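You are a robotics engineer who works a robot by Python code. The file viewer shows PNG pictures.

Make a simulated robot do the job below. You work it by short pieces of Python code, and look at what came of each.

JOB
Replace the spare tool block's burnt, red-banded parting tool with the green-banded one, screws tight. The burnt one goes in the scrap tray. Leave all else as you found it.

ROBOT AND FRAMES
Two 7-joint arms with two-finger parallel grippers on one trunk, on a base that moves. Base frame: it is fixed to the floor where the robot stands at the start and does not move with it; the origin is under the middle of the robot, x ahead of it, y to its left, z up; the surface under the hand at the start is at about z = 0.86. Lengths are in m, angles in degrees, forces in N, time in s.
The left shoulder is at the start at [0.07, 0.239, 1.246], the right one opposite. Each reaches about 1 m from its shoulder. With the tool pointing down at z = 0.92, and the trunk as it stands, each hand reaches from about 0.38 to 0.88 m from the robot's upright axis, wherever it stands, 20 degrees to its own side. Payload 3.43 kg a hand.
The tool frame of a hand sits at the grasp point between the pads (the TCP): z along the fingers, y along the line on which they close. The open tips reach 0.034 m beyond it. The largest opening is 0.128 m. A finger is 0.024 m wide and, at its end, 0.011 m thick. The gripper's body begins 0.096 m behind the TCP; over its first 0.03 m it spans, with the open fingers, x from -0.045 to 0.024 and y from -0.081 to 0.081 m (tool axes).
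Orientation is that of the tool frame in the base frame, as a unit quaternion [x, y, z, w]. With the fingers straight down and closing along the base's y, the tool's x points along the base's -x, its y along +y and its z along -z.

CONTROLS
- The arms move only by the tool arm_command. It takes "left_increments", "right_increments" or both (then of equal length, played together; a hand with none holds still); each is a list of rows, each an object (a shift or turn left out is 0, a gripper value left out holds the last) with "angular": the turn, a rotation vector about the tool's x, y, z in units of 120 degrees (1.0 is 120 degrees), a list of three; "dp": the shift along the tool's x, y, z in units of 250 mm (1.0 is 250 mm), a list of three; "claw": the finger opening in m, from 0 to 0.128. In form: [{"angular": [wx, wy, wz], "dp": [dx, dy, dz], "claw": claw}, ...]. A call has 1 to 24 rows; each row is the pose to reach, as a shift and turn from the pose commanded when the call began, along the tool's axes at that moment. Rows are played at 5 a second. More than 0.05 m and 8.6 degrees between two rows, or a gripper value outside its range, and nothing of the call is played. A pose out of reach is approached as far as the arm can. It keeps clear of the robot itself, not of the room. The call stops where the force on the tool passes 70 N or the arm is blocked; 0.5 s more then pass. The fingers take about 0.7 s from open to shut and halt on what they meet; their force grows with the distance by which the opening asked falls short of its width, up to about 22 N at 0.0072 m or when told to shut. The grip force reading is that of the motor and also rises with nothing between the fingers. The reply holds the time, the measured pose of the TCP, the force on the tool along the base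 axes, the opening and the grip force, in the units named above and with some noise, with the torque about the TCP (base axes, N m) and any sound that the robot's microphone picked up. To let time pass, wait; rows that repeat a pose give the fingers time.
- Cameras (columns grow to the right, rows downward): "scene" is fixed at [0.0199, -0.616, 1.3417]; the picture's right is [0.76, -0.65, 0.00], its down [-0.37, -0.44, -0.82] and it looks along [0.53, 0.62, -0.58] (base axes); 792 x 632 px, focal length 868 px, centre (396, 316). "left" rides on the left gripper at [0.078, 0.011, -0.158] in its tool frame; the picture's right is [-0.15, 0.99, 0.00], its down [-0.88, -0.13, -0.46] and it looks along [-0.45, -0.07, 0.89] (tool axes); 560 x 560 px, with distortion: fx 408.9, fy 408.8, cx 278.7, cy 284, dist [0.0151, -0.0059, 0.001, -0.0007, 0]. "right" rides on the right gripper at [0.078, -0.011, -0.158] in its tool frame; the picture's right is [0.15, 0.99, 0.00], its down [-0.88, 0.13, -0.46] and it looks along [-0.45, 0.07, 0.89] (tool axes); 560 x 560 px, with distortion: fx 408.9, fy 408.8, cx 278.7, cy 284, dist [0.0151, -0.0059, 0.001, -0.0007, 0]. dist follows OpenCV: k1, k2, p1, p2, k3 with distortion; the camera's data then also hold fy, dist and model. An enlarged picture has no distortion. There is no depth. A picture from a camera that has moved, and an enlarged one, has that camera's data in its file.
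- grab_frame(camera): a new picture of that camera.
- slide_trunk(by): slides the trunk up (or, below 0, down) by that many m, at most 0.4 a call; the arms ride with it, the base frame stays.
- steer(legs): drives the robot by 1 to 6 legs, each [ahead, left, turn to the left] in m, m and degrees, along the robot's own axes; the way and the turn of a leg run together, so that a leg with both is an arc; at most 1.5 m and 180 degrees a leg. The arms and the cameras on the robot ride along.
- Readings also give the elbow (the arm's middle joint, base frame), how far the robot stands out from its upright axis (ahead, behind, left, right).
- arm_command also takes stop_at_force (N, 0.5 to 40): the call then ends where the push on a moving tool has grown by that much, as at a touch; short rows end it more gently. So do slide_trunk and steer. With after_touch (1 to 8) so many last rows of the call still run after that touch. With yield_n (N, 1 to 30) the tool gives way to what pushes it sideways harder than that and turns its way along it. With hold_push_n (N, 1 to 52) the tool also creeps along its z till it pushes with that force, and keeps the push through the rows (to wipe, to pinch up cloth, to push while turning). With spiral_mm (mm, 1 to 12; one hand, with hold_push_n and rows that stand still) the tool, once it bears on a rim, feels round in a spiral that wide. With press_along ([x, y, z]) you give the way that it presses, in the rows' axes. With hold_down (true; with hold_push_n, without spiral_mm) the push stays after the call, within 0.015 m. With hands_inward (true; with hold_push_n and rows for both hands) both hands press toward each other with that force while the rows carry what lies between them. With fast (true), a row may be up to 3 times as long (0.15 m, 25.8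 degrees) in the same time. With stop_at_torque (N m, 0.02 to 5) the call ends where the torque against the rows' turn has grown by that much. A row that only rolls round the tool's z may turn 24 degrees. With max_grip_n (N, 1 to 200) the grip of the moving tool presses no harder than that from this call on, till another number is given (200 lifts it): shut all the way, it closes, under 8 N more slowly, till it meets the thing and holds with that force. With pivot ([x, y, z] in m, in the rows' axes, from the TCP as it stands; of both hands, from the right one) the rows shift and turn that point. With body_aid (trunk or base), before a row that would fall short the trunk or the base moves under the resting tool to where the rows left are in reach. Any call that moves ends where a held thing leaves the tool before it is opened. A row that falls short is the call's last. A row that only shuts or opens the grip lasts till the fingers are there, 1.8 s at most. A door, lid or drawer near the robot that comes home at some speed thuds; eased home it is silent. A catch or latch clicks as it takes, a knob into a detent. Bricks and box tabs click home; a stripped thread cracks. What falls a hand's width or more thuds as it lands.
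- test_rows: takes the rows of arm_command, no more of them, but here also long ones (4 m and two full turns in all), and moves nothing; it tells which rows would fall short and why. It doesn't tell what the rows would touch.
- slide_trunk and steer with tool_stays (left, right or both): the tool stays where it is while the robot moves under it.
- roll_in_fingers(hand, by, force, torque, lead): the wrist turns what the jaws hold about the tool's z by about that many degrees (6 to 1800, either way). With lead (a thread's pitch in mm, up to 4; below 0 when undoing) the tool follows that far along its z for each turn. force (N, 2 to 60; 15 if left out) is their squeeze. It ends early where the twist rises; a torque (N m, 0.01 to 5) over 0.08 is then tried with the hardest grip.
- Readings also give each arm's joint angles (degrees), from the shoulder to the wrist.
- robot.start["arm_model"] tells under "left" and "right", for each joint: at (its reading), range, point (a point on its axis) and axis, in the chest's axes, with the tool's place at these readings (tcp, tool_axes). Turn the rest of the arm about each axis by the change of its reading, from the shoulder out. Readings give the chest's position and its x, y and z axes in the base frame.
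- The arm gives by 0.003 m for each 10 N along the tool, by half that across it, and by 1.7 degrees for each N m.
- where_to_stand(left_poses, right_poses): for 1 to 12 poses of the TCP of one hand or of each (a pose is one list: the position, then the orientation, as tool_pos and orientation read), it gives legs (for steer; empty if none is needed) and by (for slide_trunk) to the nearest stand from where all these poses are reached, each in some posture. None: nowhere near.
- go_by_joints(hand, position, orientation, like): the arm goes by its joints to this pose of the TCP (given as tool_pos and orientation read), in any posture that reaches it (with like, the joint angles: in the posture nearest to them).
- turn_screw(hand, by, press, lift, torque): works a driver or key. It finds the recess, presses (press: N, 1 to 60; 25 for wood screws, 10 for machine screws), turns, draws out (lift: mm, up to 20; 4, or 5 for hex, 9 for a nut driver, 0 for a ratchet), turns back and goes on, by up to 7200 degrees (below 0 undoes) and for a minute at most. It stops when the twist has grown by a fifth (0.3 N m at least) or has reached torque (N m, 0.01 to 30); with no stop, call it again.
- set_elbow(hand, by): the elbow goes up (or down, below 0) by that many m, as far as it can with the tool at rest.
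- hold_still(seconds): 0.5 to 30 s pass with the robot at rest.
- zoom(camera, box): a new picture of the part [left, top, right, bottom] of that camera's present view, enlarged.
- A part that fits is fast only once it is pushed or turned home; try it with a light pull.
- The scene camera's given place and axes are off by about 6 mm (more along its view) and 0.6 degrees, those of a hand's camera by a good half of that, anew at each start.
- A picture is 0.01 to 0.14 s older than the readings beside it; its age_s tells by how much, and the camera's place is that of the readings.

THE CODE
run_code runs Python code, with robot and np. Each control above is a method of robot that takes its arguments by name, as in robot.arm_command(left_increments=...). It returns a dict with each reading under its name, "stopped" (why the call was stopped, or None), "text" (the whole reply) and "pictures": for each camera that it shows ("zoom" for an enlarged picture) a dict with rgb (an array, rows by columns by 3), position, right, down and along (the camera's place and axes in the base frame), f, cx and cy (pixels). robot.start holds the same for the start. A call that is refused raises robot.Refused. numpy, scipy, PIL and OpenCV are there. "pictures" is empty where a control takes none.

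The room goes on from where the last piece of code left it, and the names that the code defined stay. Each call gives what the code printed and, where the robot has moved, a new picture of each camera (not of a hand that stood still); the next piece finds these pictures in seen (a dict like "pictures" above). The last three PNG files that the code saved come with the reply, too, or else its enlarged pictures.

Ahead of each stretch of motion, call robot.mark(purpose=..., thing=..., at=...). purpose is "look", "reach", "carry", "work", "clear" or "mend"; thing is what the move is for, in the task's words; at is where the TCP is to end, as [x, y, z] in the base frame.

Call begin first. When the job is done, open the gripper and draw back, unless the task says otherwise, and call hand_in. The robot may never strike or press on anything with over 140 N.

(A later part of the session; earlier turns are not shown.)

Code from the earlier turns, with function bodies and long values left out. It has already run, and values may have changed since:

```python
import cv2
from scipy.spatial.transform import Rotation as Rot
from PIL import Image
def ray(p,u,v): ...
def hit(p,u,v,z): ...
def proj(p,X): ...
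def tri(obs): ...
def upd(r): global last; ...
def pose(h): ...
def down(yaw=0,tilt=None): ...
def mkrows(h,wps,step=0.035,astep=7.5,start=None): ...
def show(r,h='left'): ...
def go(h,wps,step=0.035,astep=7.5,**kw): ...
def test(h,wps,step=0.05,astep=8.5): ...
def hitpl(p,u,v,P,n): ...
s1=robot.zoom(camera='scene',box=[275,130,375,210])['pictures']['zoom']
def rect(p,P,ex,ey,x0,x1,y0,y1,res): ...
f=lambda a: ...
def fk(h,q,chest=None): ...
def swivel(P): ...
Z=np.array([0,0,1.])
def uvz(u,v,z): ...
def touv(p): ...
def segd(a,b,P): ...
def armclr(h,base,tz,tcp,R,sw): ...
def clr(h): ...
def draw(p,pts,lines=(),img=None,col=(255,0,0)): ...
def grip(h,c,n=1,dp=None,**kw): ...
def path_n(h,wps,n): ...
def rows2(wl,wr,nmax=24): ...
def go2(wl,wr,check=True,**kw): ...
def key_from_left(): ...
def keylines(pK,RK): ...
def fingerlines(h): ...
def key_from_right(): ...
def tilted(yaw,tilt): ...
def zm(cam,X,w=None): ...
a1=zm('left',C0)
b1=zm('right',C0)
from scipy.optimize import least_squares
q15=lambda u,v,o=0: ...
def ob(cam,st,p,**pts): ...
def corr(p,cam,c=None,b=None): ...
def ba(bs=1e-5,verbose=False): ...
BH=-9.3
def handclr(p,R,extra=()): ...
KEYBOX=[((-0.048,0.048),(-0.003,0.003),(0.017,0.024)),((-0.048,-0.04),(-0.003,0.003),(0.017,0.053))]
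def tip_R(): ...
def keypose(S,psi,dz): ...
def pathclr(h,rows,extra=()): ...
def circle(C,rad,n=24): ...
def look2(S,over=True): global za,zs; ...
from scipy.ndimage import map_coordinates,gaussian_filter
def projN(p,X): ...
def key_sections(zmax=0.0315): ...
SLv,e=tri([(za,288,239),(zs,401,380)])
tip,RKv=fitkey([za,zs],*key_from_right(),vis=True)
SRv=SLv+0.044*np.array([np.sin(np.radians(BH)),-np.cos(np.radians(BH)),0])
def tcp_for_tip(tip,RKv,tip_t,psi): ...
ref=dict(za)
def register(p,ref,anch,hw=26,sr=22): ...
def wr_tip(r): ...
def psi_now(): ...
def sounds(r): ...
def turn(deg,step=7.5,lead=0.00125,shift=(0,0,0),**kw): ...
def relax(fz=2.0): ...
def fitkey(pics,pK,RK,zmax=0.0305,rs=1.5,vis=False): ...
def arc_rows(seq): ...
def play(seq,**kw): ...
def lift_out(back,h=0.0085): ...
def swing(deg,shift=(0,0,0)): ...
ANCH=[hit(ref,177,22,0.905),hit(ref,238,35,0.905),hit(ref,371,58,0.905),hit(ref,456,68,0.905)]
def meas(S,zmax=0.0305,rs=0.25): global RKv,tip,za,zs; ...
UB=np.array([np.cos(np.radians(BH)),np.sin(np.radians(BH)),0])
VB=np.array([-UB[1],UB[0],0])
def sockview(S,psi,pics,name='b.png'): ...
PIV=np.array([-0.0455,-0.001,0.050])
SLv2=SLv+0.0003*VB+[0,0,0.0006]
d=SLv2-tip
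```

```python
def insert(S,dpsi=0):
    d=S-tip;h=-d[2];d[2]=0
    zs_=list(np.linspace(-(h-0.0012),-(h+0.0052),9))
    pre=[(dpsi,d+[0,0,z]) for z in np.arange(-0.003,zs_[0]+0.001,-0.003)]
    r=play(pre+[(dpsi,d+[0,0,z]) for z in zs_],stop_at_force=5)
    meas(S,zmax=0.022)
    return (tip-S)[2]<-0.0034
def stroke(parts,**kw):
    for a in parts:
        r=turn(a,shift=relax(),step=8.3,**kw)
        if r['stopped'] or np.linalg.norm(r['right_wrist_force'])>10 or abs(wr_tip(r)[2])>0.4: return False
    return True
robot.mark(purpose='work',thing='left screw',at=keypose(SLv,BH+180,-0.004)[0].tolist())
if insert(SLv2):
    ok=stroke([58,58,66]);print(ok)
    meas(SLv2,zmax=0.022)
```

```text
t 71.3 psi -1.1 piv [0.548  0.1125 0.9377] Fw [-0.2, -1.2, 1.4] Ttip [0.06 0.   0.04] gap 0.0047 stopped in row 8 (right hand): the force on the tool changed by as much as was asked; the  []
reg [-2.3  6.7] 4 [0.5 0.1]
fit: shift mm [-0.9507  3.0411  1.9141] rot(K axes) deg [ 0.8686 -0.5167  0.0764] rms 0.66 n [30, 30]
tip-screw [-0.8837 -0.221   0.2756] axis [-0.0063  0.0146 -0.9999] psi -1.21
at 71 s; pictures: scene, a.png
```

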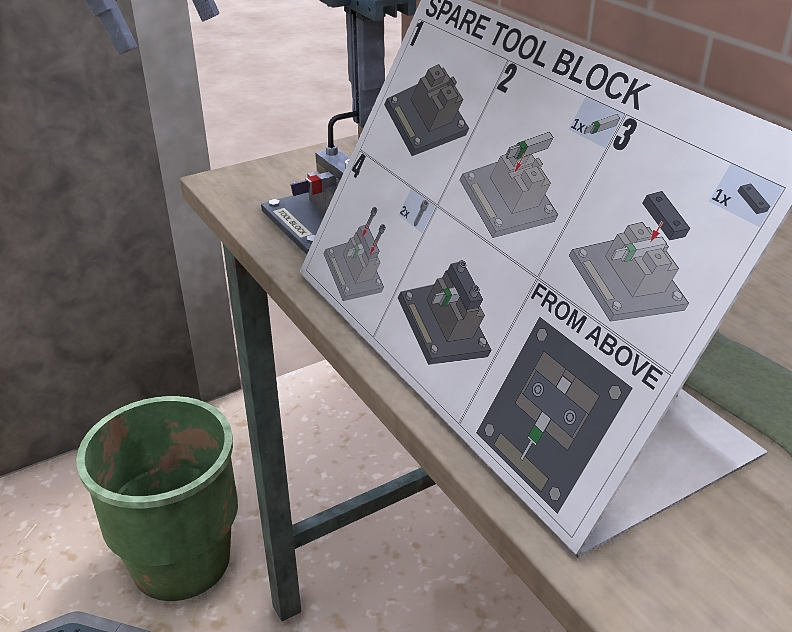

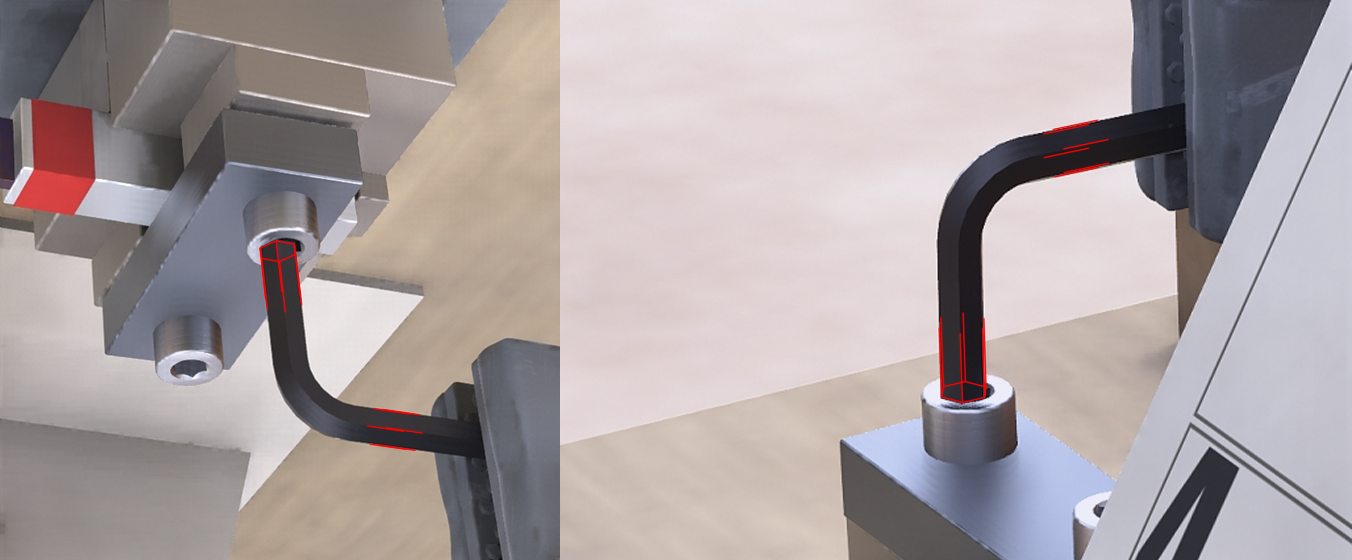

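```python
def slide_in(S,dpsi=0,g=1.15):
    d=(S-tip)*g;h=(tip-S)[2];d[2]=0
    seq=[(dpsi,d+[0,0,0.0003]),(dpsi,d+[0,0,0.0])]+[(dpsi,d+[0,0,z]) for z in np.linspace(-0.0008,-(h+0.0054),7)]
    r=play(seq,stop_at_force=5);meas(S,zmax=0.022)
    return (tip-S)[2]<-0.0034
if slide_in(SLv2):
    ok=stroke([58,58,66]);print(ok)
    meas(SLv2,zmax=0.022)
```

```text
t 73.5 psi -1.1 piv [0.5474 0.1142 0.9348] Fw [-0.4, 0.1, 2.3] Ttip [-0.06  0.   -0.02] gap 0.0047  []
reg [-2.5  6.6] 4 [0.4 0.1]
fit: shift mm [0.4621 1.4559 0.013 ] rot(K axes) deg [ 0.7532 -0.5321  0.0539] rms 0.62 n [30, 30]
tip-screw [-0.0709 -0.1063 -4.5255] axis [-0.0069  0.0126 -0.9999] psi -1.19
t 75.6 psi 56.3 piv [0.548  0.1142 0.9334] Fw [0.1, 0.5, 2.3] Ftool [ 0.4 -0.2 -2.3] Ttip [0.01 0.02 0.04] gap 0.0047 21.5 None []
t 77.5 psi 114.6 piv [0.5474 0.1139 0.9335] Fw [-1.2, 1.8, 3.1] Ftool [ 2.1 -0.6 -3.1] Ttip [-0.01  0.    0.02] gap 0.0047 21.9 None []
t 79.9 psi 180.7 piv [0.5475 0.1137 0.9335] Fw [-2.9, -0.5, 1.5] Ftool [ 2.8 -0.9 -1.5] Ttip [-0.03  0.06  0.02] gap 0.0047 22.1 None []
True
reg [-2.5  6.6] 4 [0.7 0.2]
fit: shift mm [0.5339 2.2351 1.7805] rot(K axes) deg [ 2.1673 -1.1696  0.1846] rms 1.31 n [30, 30]
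tip-screw [ 0.0394  0.202  -4.0399] axis [ 0.0052 -0.0297 -0.9995] psi 180.53
at 80 s; pictures: scene, right, a.png
```

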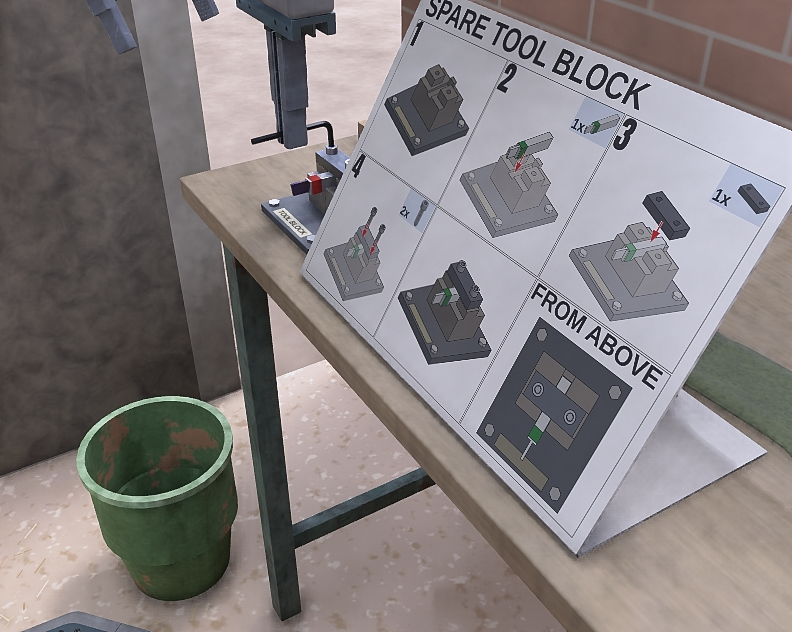

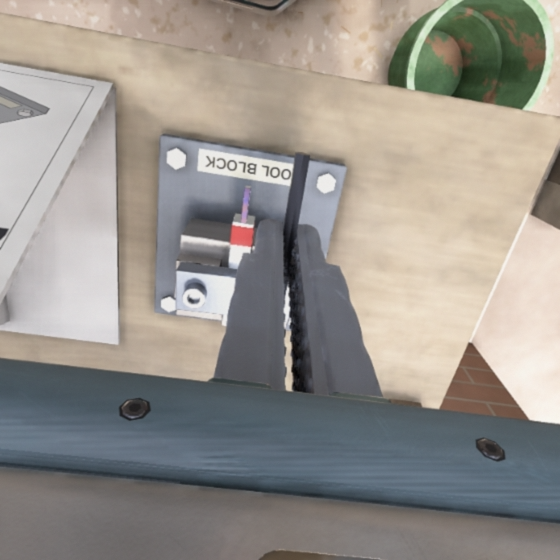

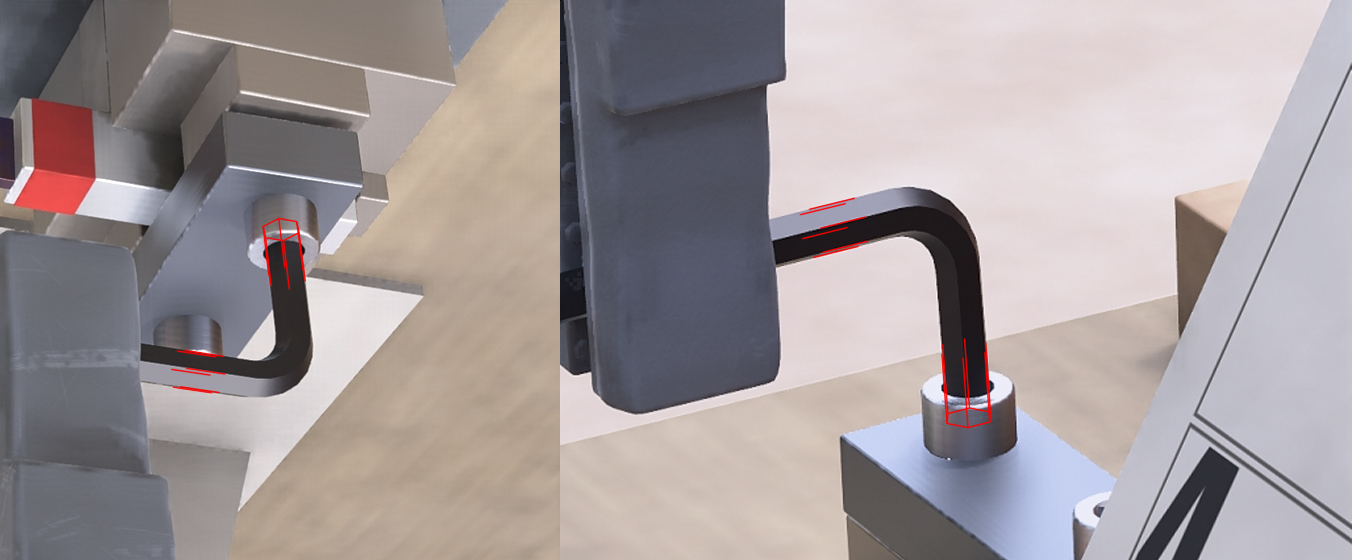

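```python
robot.mark(purpose='carry',thing='hex key to the right screw',at=keypose(SRv,BH+60,0.003)[0].tolist())
r=lift_out(-2)
meas(SLv+[0,0,0.00125])
SL_psi=179
sockview(SLv+[0,0,0.00125],SL_psi,[za,zs])
d=SRv+[0,0,0.0035]-tip
r=swing(60-psi_now(),d);clr('right')
meas(SRv)
```

```text
t 81.0 psi 178.7 piv [0.5487 0.1136 0.9417] Fw [-0.1, 0.3, -0.8] Ttip [ 0.   -0.01 -0.01] gap 0.0047  []
reg [-2.3  6.2] 4 [0.3 0.2]
fit: shift mm [0.5328 2.2622 1.3932] rot(K axes) deg [ 2.1364 -1.2665  0.1541] rms 1.26 n [30, 30]
tip-screw [1.3055 0.3693 3.0848] axis [ 0.0136 -0.0326 -0.9994] psi 178.61
t 84.6 psi 59.9 piv [0.5397 0.0709 0.9409] Fw [-0.6, 0.3, -0.6] Ttip [-0.04  0.01 -0.03] gap 0.0047  []
right arm axis to board: upper 0.191 fore 0.124 wrist 0.099 swivel 1
reg [-2.3  6.4] 4 [0.3 0.2]
fit: shift mm [-0.5267  0.2843  1.0508] rot(K axes) deg [ 1.9407 -1.2497  0.1732] rms 1.99 n [30, 28]
tip-screw [-1.6259 -0.8924  3.2311] axis [-0.0347  0.0028 -0.9994] psi 59.71
at 85 s; pictures: scene, right, b.png, a.png
```

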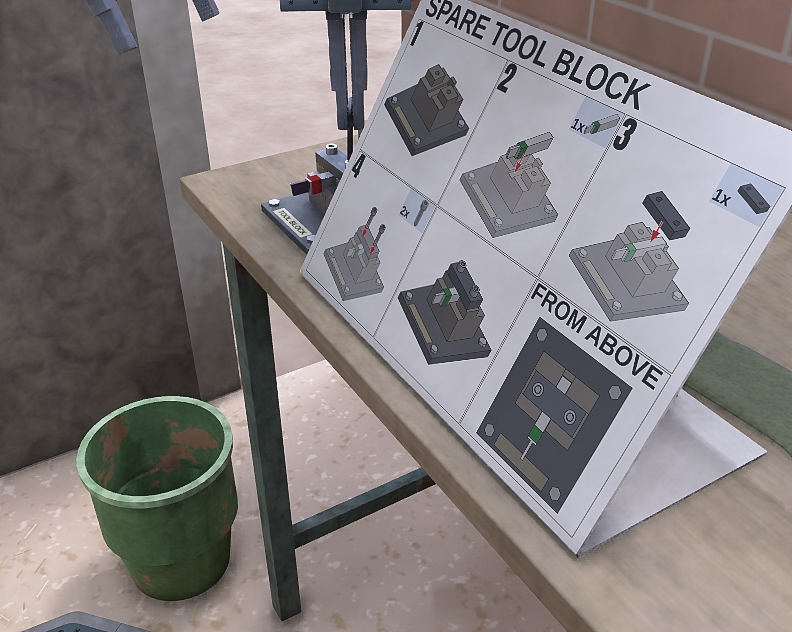

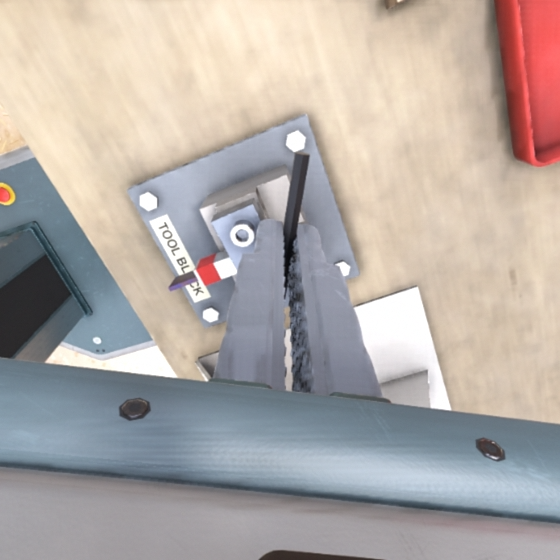

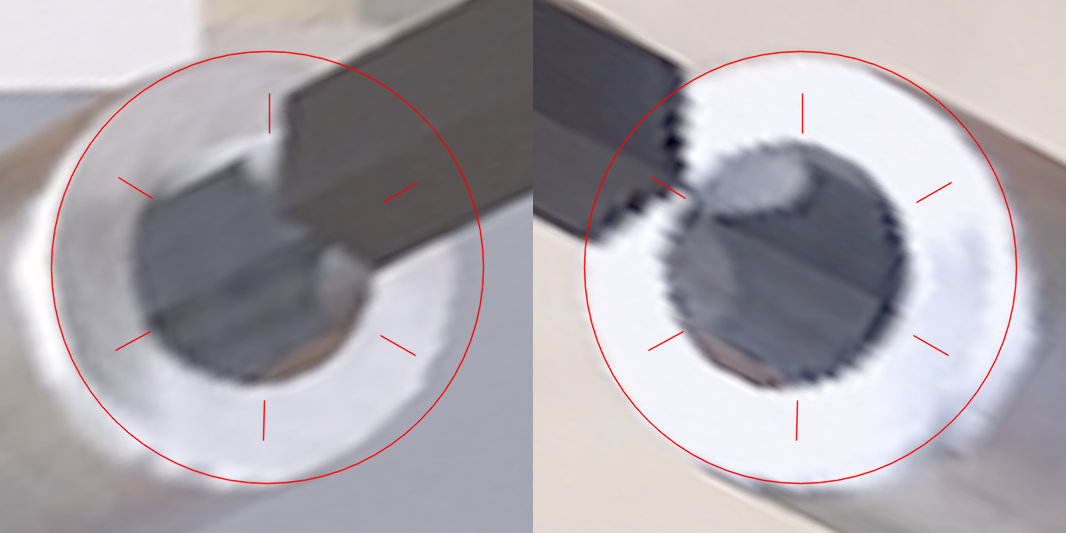

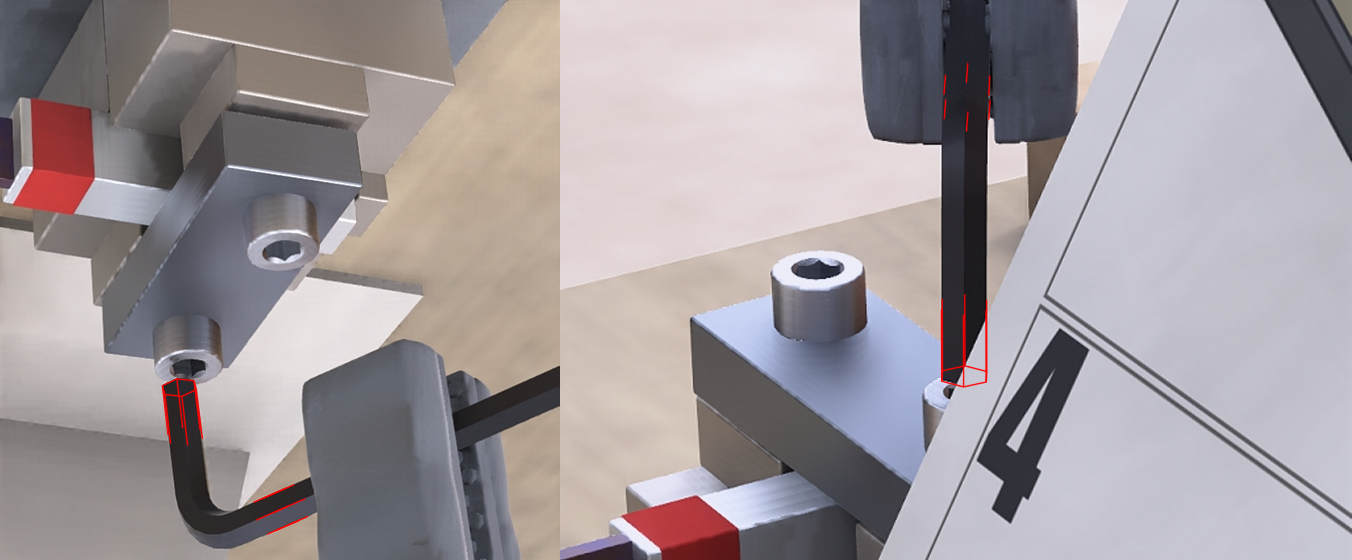

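```python
R_RK=Rot.from_rotvec([2.3,-1.3,0],degrees=True);p_RK=np.array([-0.0456,-0.001,0.0505])-R_RK.apply([0,0,0.0324])
meas(SRv)
sockview(SRv,0,[za,zs])
zz=corr(zm('right',SLv),'right');c=hit(zz,280,280,0.9388)
A=rect(zz,SLv+[0,0,0.00125],-VB,UB,-0.016,0.016,-0.016,0.016,0.00005);Image.fromarray(A).save('c.png')
```

```text
reg [-2.3  6.4] 4 [0.3 0.2]
fit: shift mm [-0.4931  0.4132  0.3312] rot(K axes) deg [-0.1185  0.0539  0.0147] rms 1.62 n [30, 28]
tip-screw [-1.6595 -0.8394  3.2113] axis [-0.0379  0.0055 -0.9993] psi 59.87
at 85 s; pictures: a.png, b.png, c.png
```

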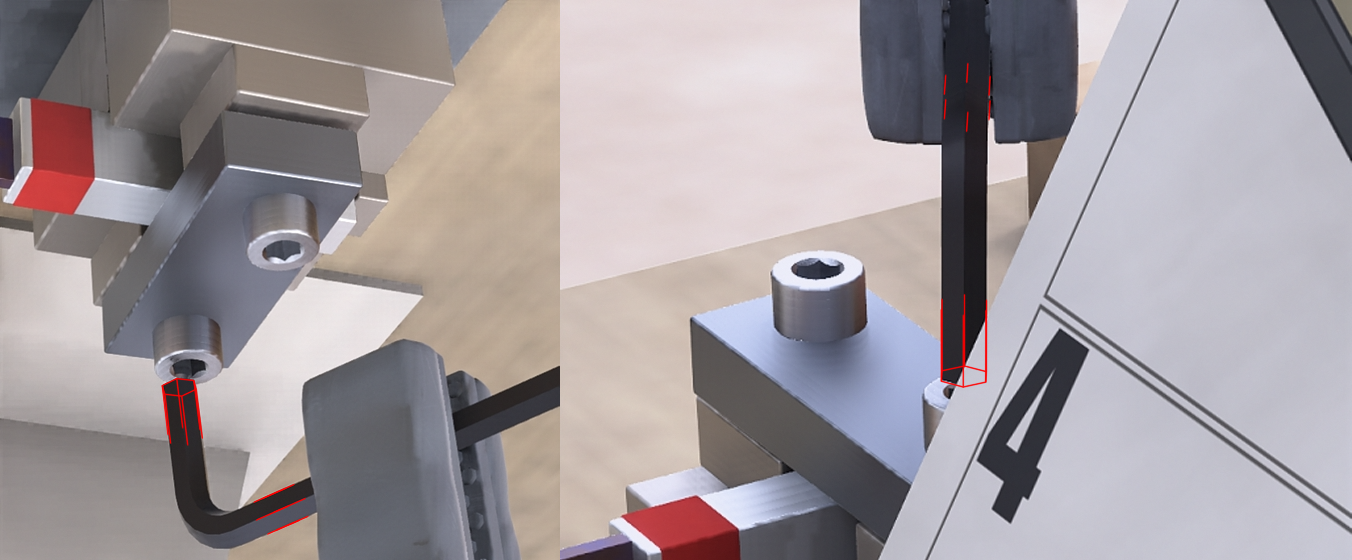

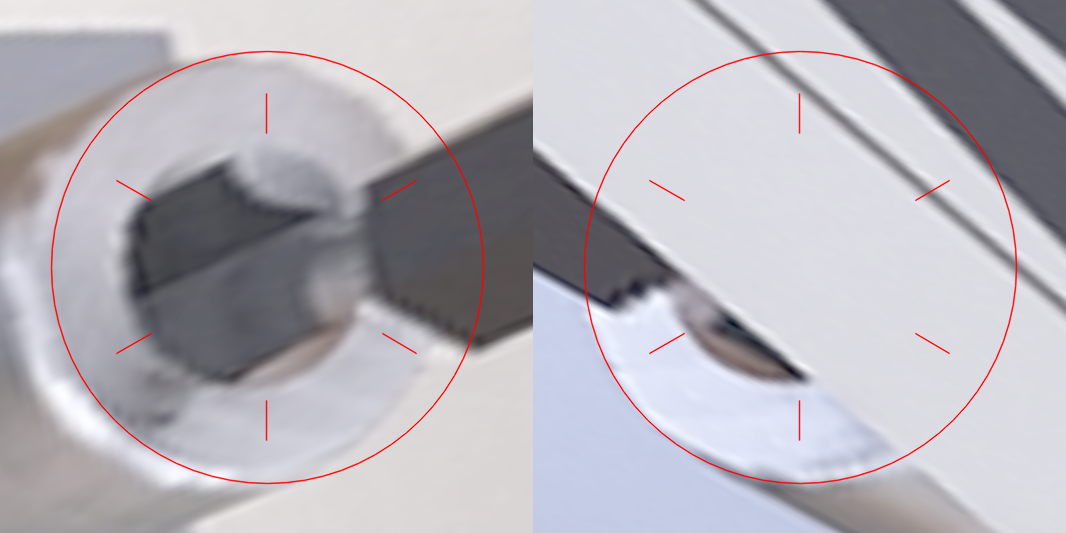

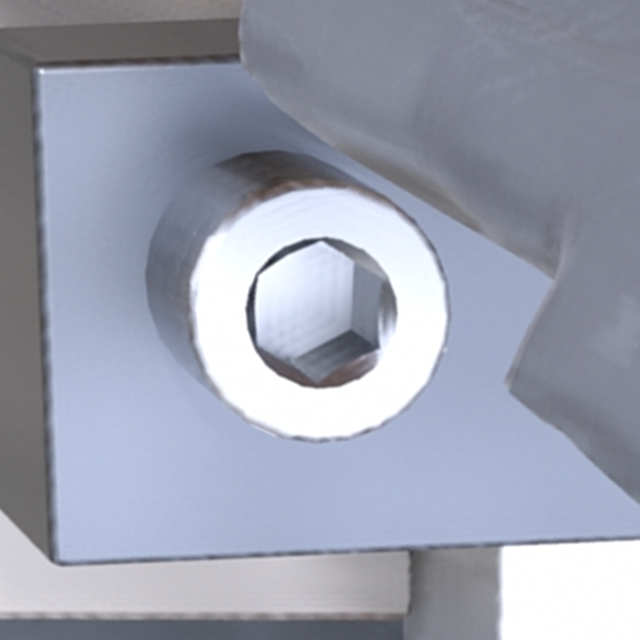

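```python
SRv=SRv+0.00045*VB;SLv0=SLv+0.0003*VB
robot.mark(purpose='work',thing='right screw',at=keypose(SRv,BH+180,-0.004)[0].tolist())
q,Q=tcp_for_tip(tip,RKv,SRv+[0,0,0.0012],BH+60)
r=go('right',[(q,Q,None)],step=0.002)
meas(SRv)
```

```text
t 85.3 stop None | right [0.5689 0.1064 0.9901] rpy [   2.17    1.38 -129.41] F [0.6, -0.3, -0.8] T [0.03, -0.02, 0.02] gap 0.0047 gf 22.3 J [79.0, -5.2, -100.4, 82.5, -102.6, 79.0, 27.0]
reg [-2.5  6.4] 4 [0.4 0.2]
fit: shift mm [-0.4613  1.7427  0.0841] rot(K axes) deg [-0.2861  0.1451 -0.2647] rms 1.0 n [30, 27]
tip-screw [0.1079 0.7632 1.0698] axis [ 0.0047  0.0013 -1.    ] psi 60.13
at 85 s; pictures: scene, a.png
```

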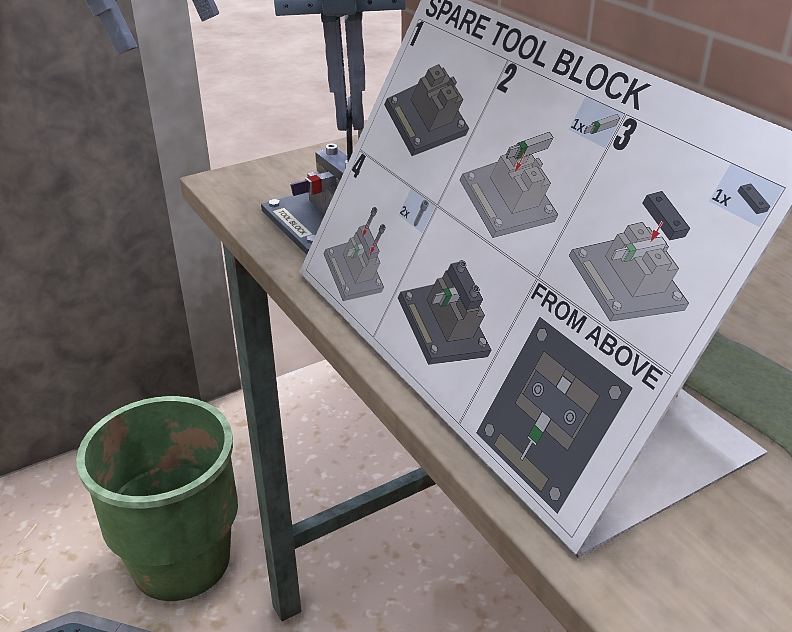

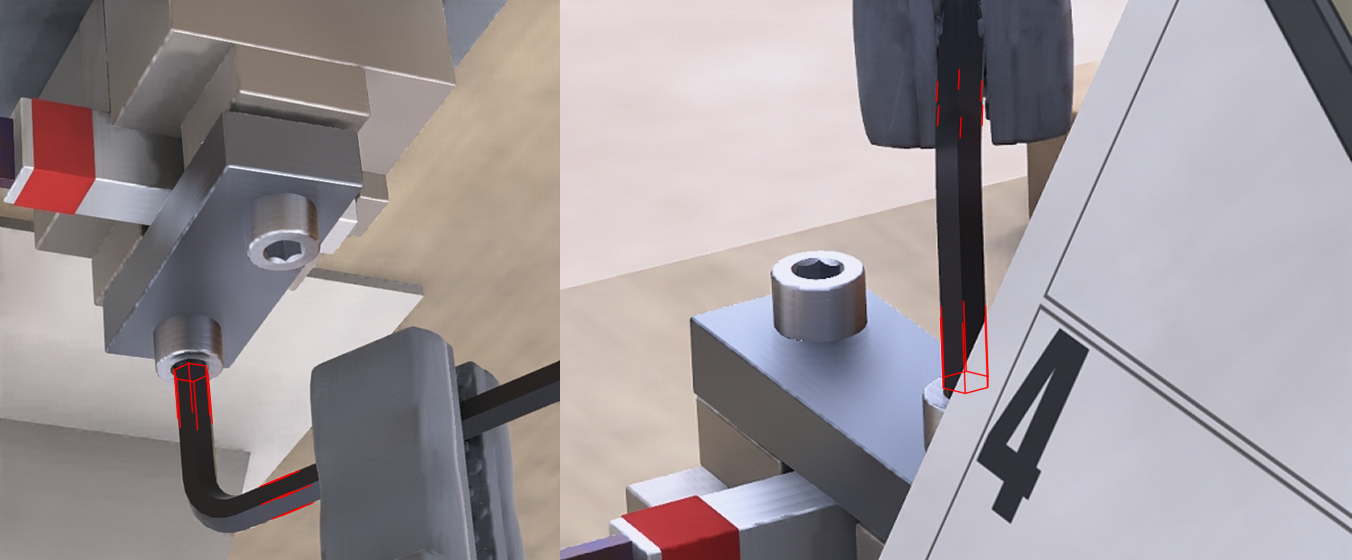

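```python
ok=slide_in(SRv,g=1.3)
if not ok and (tip-SRv)[2]>-0.0034: ok=slide_in(SRv)
if ok:
    r=turn(10,step=3.4,shift=relax())
    if abs(wr_tip(r)[2])<0.5:
        ok=stroke([54,58]);print(ok);clr('right')
    meas(SRv,zmax=0.022)
```

```text
t 87.5 psi 59.9 piv [0.5407 0.0721 0.9326] Fw [1.8, 1.5, 0.4] Ttip [-0.04 -0.08 -0.  ] gap 0.0047  []
reg [-1.8  6.6] 4 [0.4 0.1]
fit: shift mm [0.2489 0.1729 0.4313] rot(K axes) deg [-0.276   0.0665 -0.3572] rms 1.33 n [30, 26]
tip-screw [ 0.0181 -0.3066 -4.9831] axis [ 0.0037  0.0004 -1.    ] psi 60.23
t 88.6 psi 69.9 piv [0.542  0.0711 0.932 ] Fw [0.9, 0.5, 0.2] Ftool [ 0.9  0.5 -0.2] Ttip [ 0.02 -0.07  0.04] gap 0.0047 22.3 None []
t 90.6 psi 123.8 piv [0.5409 0.0725 0.933 ] Fw [-1.6, 1.7, 2.7] Ftool [ 2.3 -0.7 -2.7] Ttip [-0.02 -0.06  0.02] gap 0.0047 21.9 None []
t 92.9 psi 182.0 piv [0.5392 0.0712 0.9323] Fw [-2.9, -0.3, 2.2] Ftool [ 2.9 -0.6 -2.2] Ttip [-0.05 -0.08  0.02] gap 0.0047 21.8 None []
True
right arm axis to board: upper 0.213 fore 0.138 wrist 0.062 swivel 9
reg [-1.7  6.4] 4 [1.7 0.4]
fit: shift mm [1.7873 1.0462 1.504 ] rot(K axes) deg [ 0.9139 -0.0791  0.8241] rms 1.44 n [30, 27]
tip-screw [ 0.2174 -0.2779 -4.2236] axis [-0.0029 -0.0194 -0.9998] psi 181.14
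at 93 s; pictures: scene, right, a.png
```

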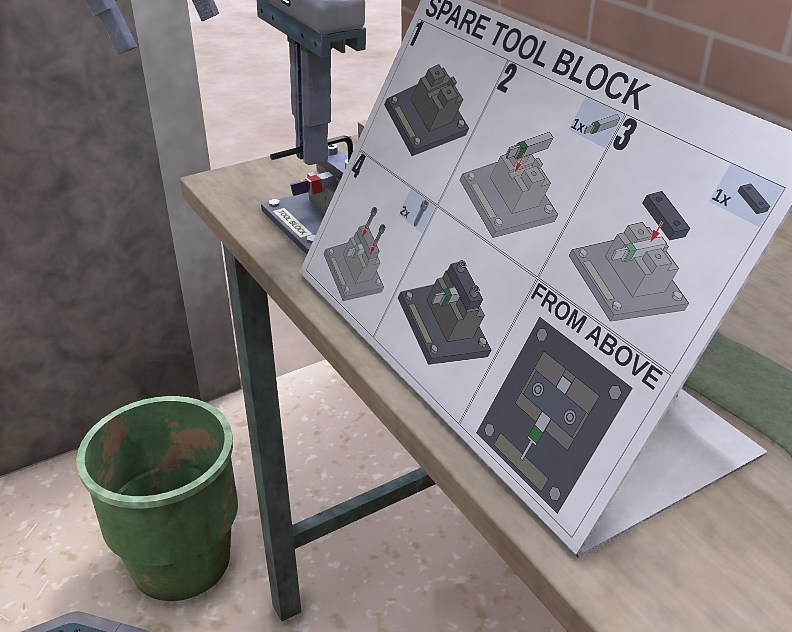

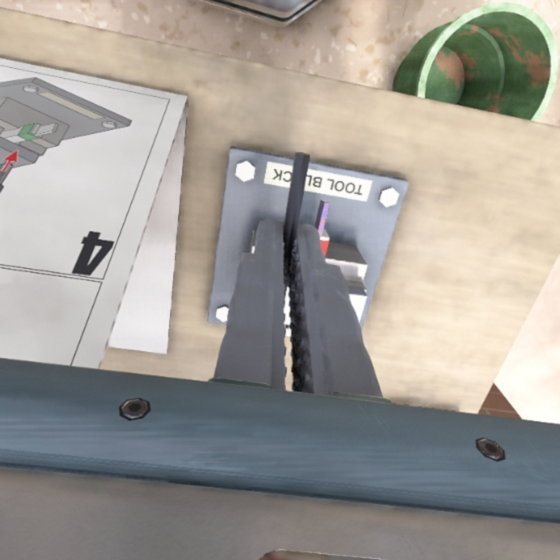

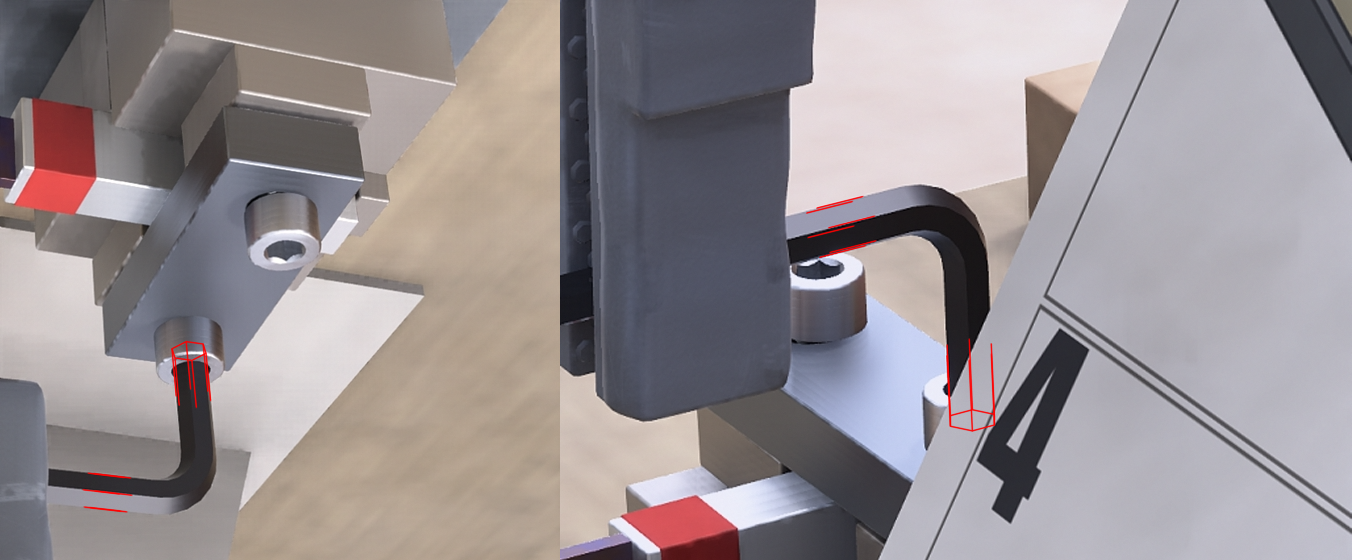

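```python
S=SRv+[0,0,0.0004]
r=lift_out(-2,h=0.0078);meas(S)
d=S+[0,0,0.0022]-tip+[0.0013,0.0004,0]
r=swing(59.5-psi_now(),d);meas(S)
def seat(S,tries=3,dpsi=0):
    for i in range(tries):
        if np.linalg.norm((tip-S)[:2])>0.003: return False
        if slide_in(S,dpsi=dpsi if i==0 else 0,g=1.25): return True
    return False
if seat(S):
    ok=stroke([58,182-58-psi_now()]);print(ok)
    meas(S,zmax=0.022)
```

```text
t 94.0 psi 180.1 piv [0.5407 0.0709 0.9401] Fw [0.2, -0.1, 0.1] Ttip [-0.01  0.02 -0.03] gap 0.0047  []
reg [-2.   6.6] 4 [0.4 0.2]
fit: shift mm [1.1509 1.4674 0.4662] rot(K axes) deg [ 0.8947 -0.1874  0.8173] rms 0.99 n [30, 26]
tip-screw [ 1.066  -0.1944  2.1067] axis [-0.0004 -0.0217 -0.9998] psi 179.31
t 98.1 psi 59.6 piv [0.5416 0.071  0.9395] Fw [0.0, -0.7, -1.0] Ttip [0.   0.01 0.02] gap 0.0047  []
reg [-2.3  6.5] 4 [0.2 0.2]
fit: shift mm [-1.0644  1.9847  0.7908] rot(K axes) deg [ 0.1621 -0.005  -0.1465] rms 1.21 n [30, 28]
tip-screw [-0.3411  0.3616  1.815 ] axis [-0.0029  0.0088 -1.    ] psi 59.77
t 100.4 psi 59.6 piv [0.5421 0.0704 0.9388] Fw [-0.4, -1.1, 1.6] Ttip [-0.01  0.09  0.04] gap 0.0047 stopped in row 9 (right hand): the force on the tool changed by as much as was asked; the  []
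reg [-2.1  6.4] 4 [0.3 0.2]
fit: shift mm [ 0.653   1.5269 -0.4571] rot(K axes) deg [ 0.0447  0.0129 -0.1311] rms 1.41 n [30, 28]
tip-screw [ 1.882  -0.6396 -0.0536] axis [-0.0029  0.0069 -1.    ] psi 59.75
t 102.5 psi 59.8 piv [0.5412 0.0711 0.9327] Fw [2.3, 0.0, 2.6] Ttip [-0.01 -0.03  0.03] gap 0.0047  []
reg [-2.2  6.3] 4 [0.3 0.2]
fit: shift mm [-0.2095  1.3714  0.8812] rot(K axes) deg [-0.1785  0.0331 -0.4088] rms 1.44 n [30, 27]
tip-screw [ 0.0495 -0.1206 -4.8539] axis [ 0.003   0.0037 -1.    ] psi 60.18
t 104.5 psi 117.4 piv [0.541  0.0716 0.9332] Fw [0.2, -0.8, 0.1] Ftool [-0.8 -0.1 -0.1] Ttip [ 0.    0.06 -0.02] gap 0.0047 22.2 None []
t 107.3 psi 181.6 piv [0.5417 0.0711 0.933 ] Fw [-1.2, -2.5, 2.0] Ftool [ 0.9 -2.6 -2.1] Ttip [-0.02 -0.05 -0.02] gap 0.0047 21.8 None []
True
reg [-3.   6.8] 4 [1.2 0.4]
fit: shift mm [-0.7043  1.1295  1.2278] rot(K axes) deg [ 1.2678 -0.1968  0.6726] rms 1.6 n [30, 28]
tip-screw [ 0.1758 -0.2507 -4.1782] axis [-0.0061 -0.0275 -0.9996] psi 180.95
at 107 s; pictures: scene, a.png
```

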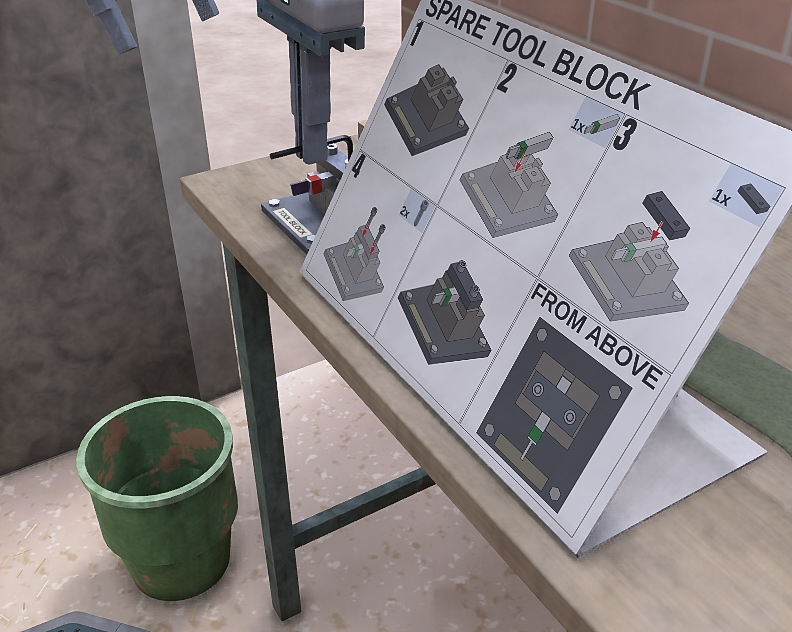

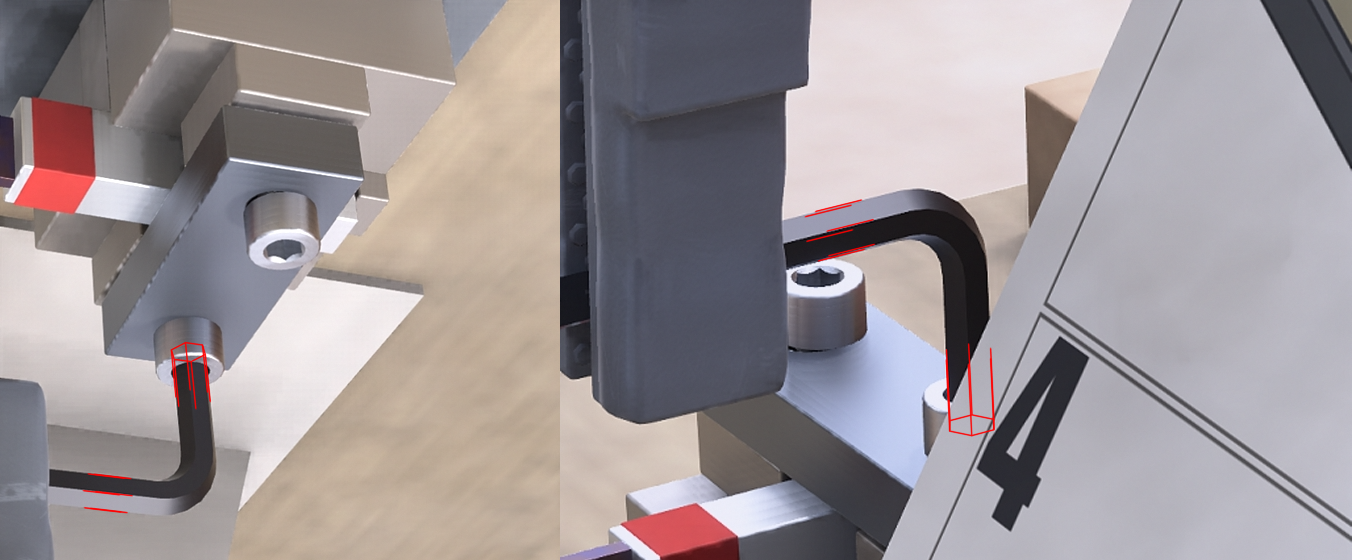

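```python
O=(SLv0+SRv)/2;O[2]=0
def blk(u,v,z): return O+u*UB+v*VB+z*Z
def toblk(p): return np.array([(p-O)@UB,(p-O)@VB,p[2]])
RP=(np.array([0.52,-0.15,1.24]),down(-12))
robot.mark(purpose='clear',thing='right screw',at=RP[0].tolist())
r=lift_out(-2,h=0.010);meas(SRv+[0,0,0.0008]);sockview(SRv+[0,0,0.0008],0,[za,zs])
Rg=tilted(BH-180,-30)
def grasp_tcp(u,z,R): return blk(u,0,z)-R.apply([0,0,0.034])
pg=grasp_tcp(-0.036,0.9045,Rg);ppre=pg+Rg.apply([0,0,-0.035]);print(pg,ppre,handclr(pg,Rg))
p,R=pose('right')
wr=[(p+[-0.025,0.01,0.10],down(-10),None),([0.46,0.02,1.21],down(-11),None),(RP[0],RP[1],None)]
pl,Rl=pose('left')
wl=[([0.455,0.27,1.05],tilted(-125,0),0.04)]
a=rows2(wl,wr);print(pathclr('right',a['right_increments'],KEYBOX).min())
r=go2(wl,wr)
robot.mark(purpose='reach',thing='red-banded parting tool',at=pg.tolist())
wl=[(ppre+[-0.005,0.01,0.04],tilted(-180,-26),0.036),(ppre,Rg,0.036)]
print(pathclr('left',rows2(wl,None)['left_increments']).min())
r=go2(wl,None)
```

```text
t 108.4 psi 179.5 piv [0.5408 0.073  0.9419] Fw [0.5, 0.4, 0.9] Ttip [0.01 0.04 0.  ] gap 0.0047  []
reg [-1.6  6.4] 4 [0.2 0.1]
fit: shift mm [-0.0289  0.7416  1.0725] rot(K axes) deg [ 1.356  -0.0598  0.8408] rms 1.5 n [30, 30]
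tip-screw [0.0027 1.2446 4.0971] axis [-0.0044 -0.0273 -0.9996] psi 178.59
[0.4921 0.1027 0.9339] [0.4748 0.1055 0.9643] [0.0669 0.0771 0.0682 0.0602 0.1379]
0.040335690411877005
t 111.7 stop None | left [0.4555 0.2697 1.0511] rpy [  -0.05    0.15 -124.87] F [-0.5, 0.2, -0.2] T [0.01, -0.01, 0.02] gap 0.0398 gf 0.1 J [77.4, 65.1, -94.7, 140.7, 73.7, -84.2, -35.5]
left arm axis to board: upper 0.573 fore 0.336 wrist 0.268 swivel 5
t 111.7 stop None | right [ 0.5204 -0.1506  1.2411] rpy [ -0.47   0.07 -11.82] F [0.2, -0.3, 0.4] T [0.0, 0.01, -0.05] gap 0.0047 gf 21.5 J [104.6, 29.5, -93.5, 109.7, -77.0, 89.5, -101.1]
right arm axis to board: upper 0.381 fore 0.349 wrist 0.118 swivel 7
0.060247801448085087
t 114.5 stop None | left [0.4723 0.1044 0.964 ] rpy [  0.09  30.14 170.64] F [0.3, 0.9, -0.4] T [0.0, 0.0, 0.03] gap 0.0357 gf 0.0 J [72.7, 32.3, -117.4, 138.6, 25.4, -93.3, -60.9]
left arm axis to board: upper 0.422 fore 0.249 wrist 0.091 swivel 10
at 114 s; pictures: scene, right, left, a.png, b.png
```

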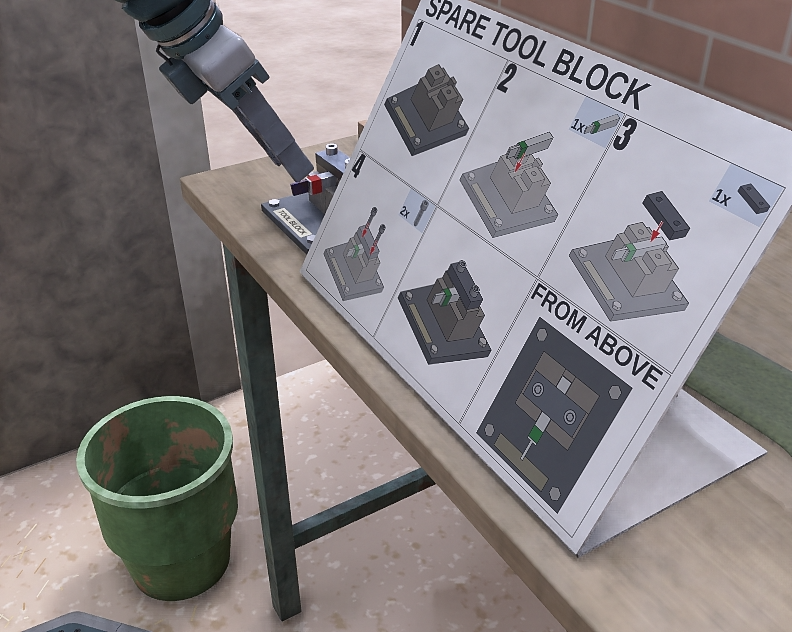

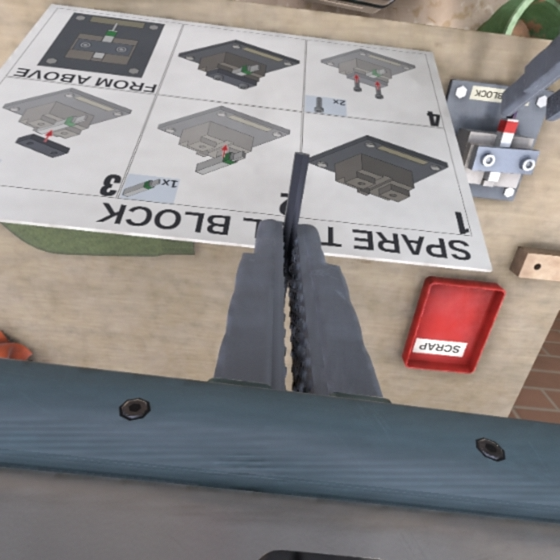

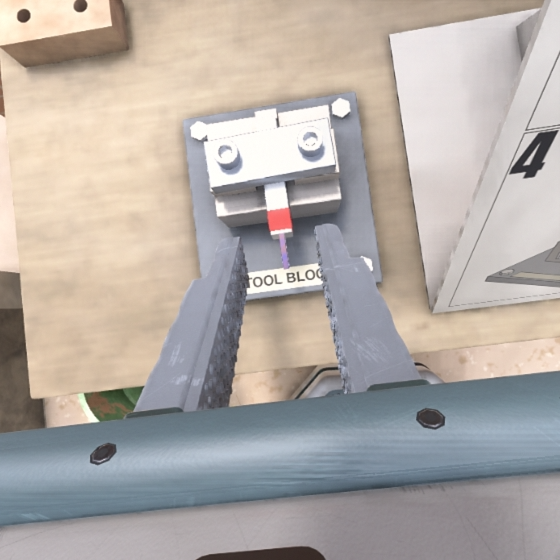

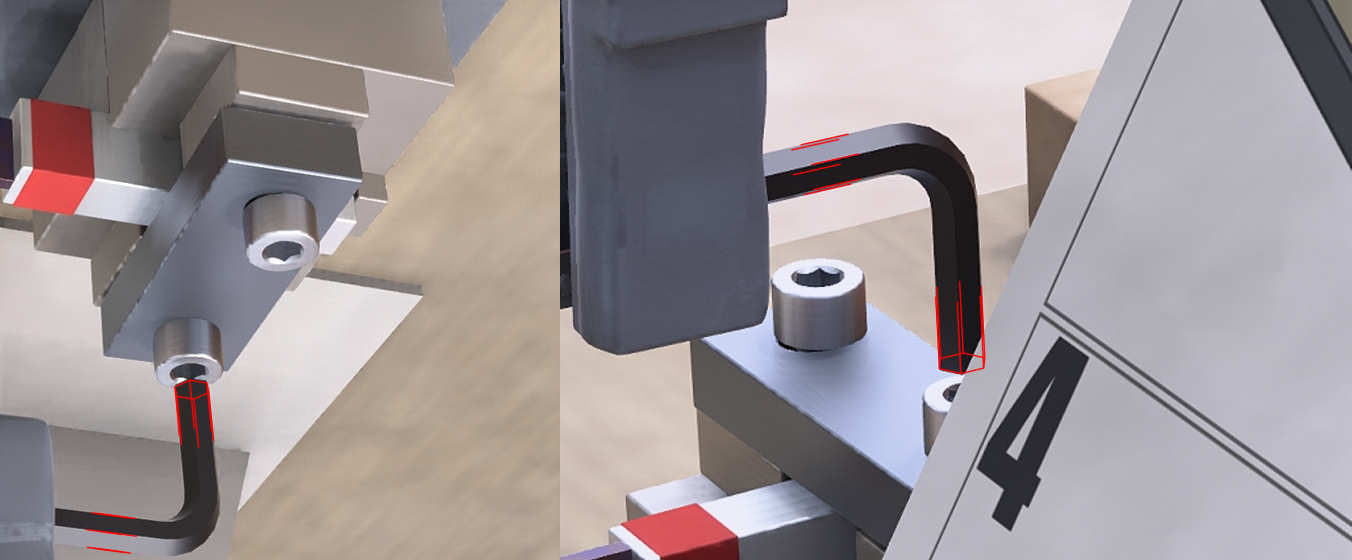

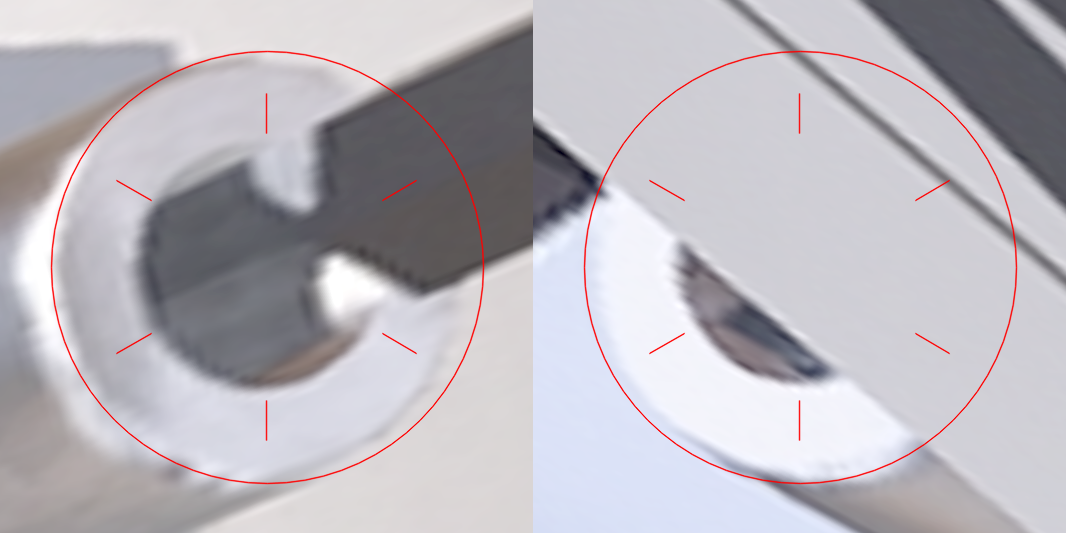

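```python
def boxlines(f,ur,vr,zr):
    L=[]
    for u in ur:
        for v in vr: L.append((f(u,v,zr[0]),f(u,v,zr[1])))
        for z in zr: L.append((f(u,vr[0],z),f(u,vr[1],z)))
    for v in vr:
        for z in zr: L.append((f(ur[0],v,z),f(ur[1],v,z)))
    return L
g1=corr(zm('left',blk(-0.012,0,0.915),w=170),'left');gs=corr(zm('scene',blk(-0.025,0,0.915),w=100),'scene')
Image.fromarray(g1['rgb']).resize((1120,1120),Image.BICUBIC).save('a.png')
s1c=corr(s1,'scene');b1c=corr(b1,'right');a1c=corr(a1,'left')
for n,o in dict(blockFL=[(ref,177,20),(s1c,256,343)],landFL_bot=[(ref,238,33),(s1c,332,324)],landFL_top=[(ref,241,82),(s1c,326,254)]).items():
    X,e=tri(o);print(n,toblk(X),e)
for n,uv,z in [('FL',(1126,59),.9055),('FR',(1201,690),.9055),('BL',(1597,38),.9055),('BR',(1638,678),.9055),('toolrearL',(1549,334),.9175),('toolrearR',(1556,437),.9175),('toolfrontL',(1000,350),.9175),('toolfrontR',(1011,451),.9175),('SL',(1301,205),.9375),('SR',(1343,606),.9375),('stopFL',(1562,320),.912),('stopFR',(1569,433),.912),('slotL',(1158,328),.9055),('landRin',(1465,474),.9165),('landLin',(1449,288),.9165)]:
    print(n,toblk(hit(b1c,*q15(*uv,840),z)))
p,R=pose('left')
print(robot.test_rows(left_increments=mkrows('left',[(pg,Rg,None),(pg-0.056*UB,Rg,None),(pg-0.056*UB+[0,0,0.05],Rg,None)],0.02))['text'])
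```

```text
blockFL [-0.0247  0.0364  0.9058] [0.0003066983348945177, 0.00030669833489429973]
landFL_bot [-0.0127  0.0361  0.9059] [0.0002183217406420522, 0.0002183217406418988]
landFL_top [-0.0131  0.0361  0.9169] [0.00015741512276987838, 0.00015741512276992226]
FL [-0.0238  0.0352  0.9055]
FR [-0.0241 -0.0385  0.9055]
BL [0.0329 0.0357 0.9055]
BR [ 0.0324 -0.0387  0.9055]
toolrearL [0.0257 0.0041 0.9175]
toolrearR [ 0.0256 -0.0077  0.9175]
toolfrontL [-0.0408  0.0043  0.9175]
toolfrontR [-0.0413 -0.0073  0.9175]
SL [0.0009 0.0204 0.9375]
SR [ 0.0008 -0.0236  0.9375]
stopFL [0.0268 0.0051 0.912 ]
stopFR [ 0.0266 -0.0079  0.912 ]
slotL [-0.0239  0.0051  0.9055]
landRin [ 0.014  -0.0117  0.9165]
landLin [0.014  0.0095 0.9165]
left hand would fall short: row 8 (row 8: joint 4 at its end (1 is at the shoulder); short by 0.005 m and 0.0 degrees; the last pose is in reach with the trunk moved by 0.05 m; with body_aid the robot looks for a place from which the rows are in reach)
at 114 s; pictures: scene, a.png
```

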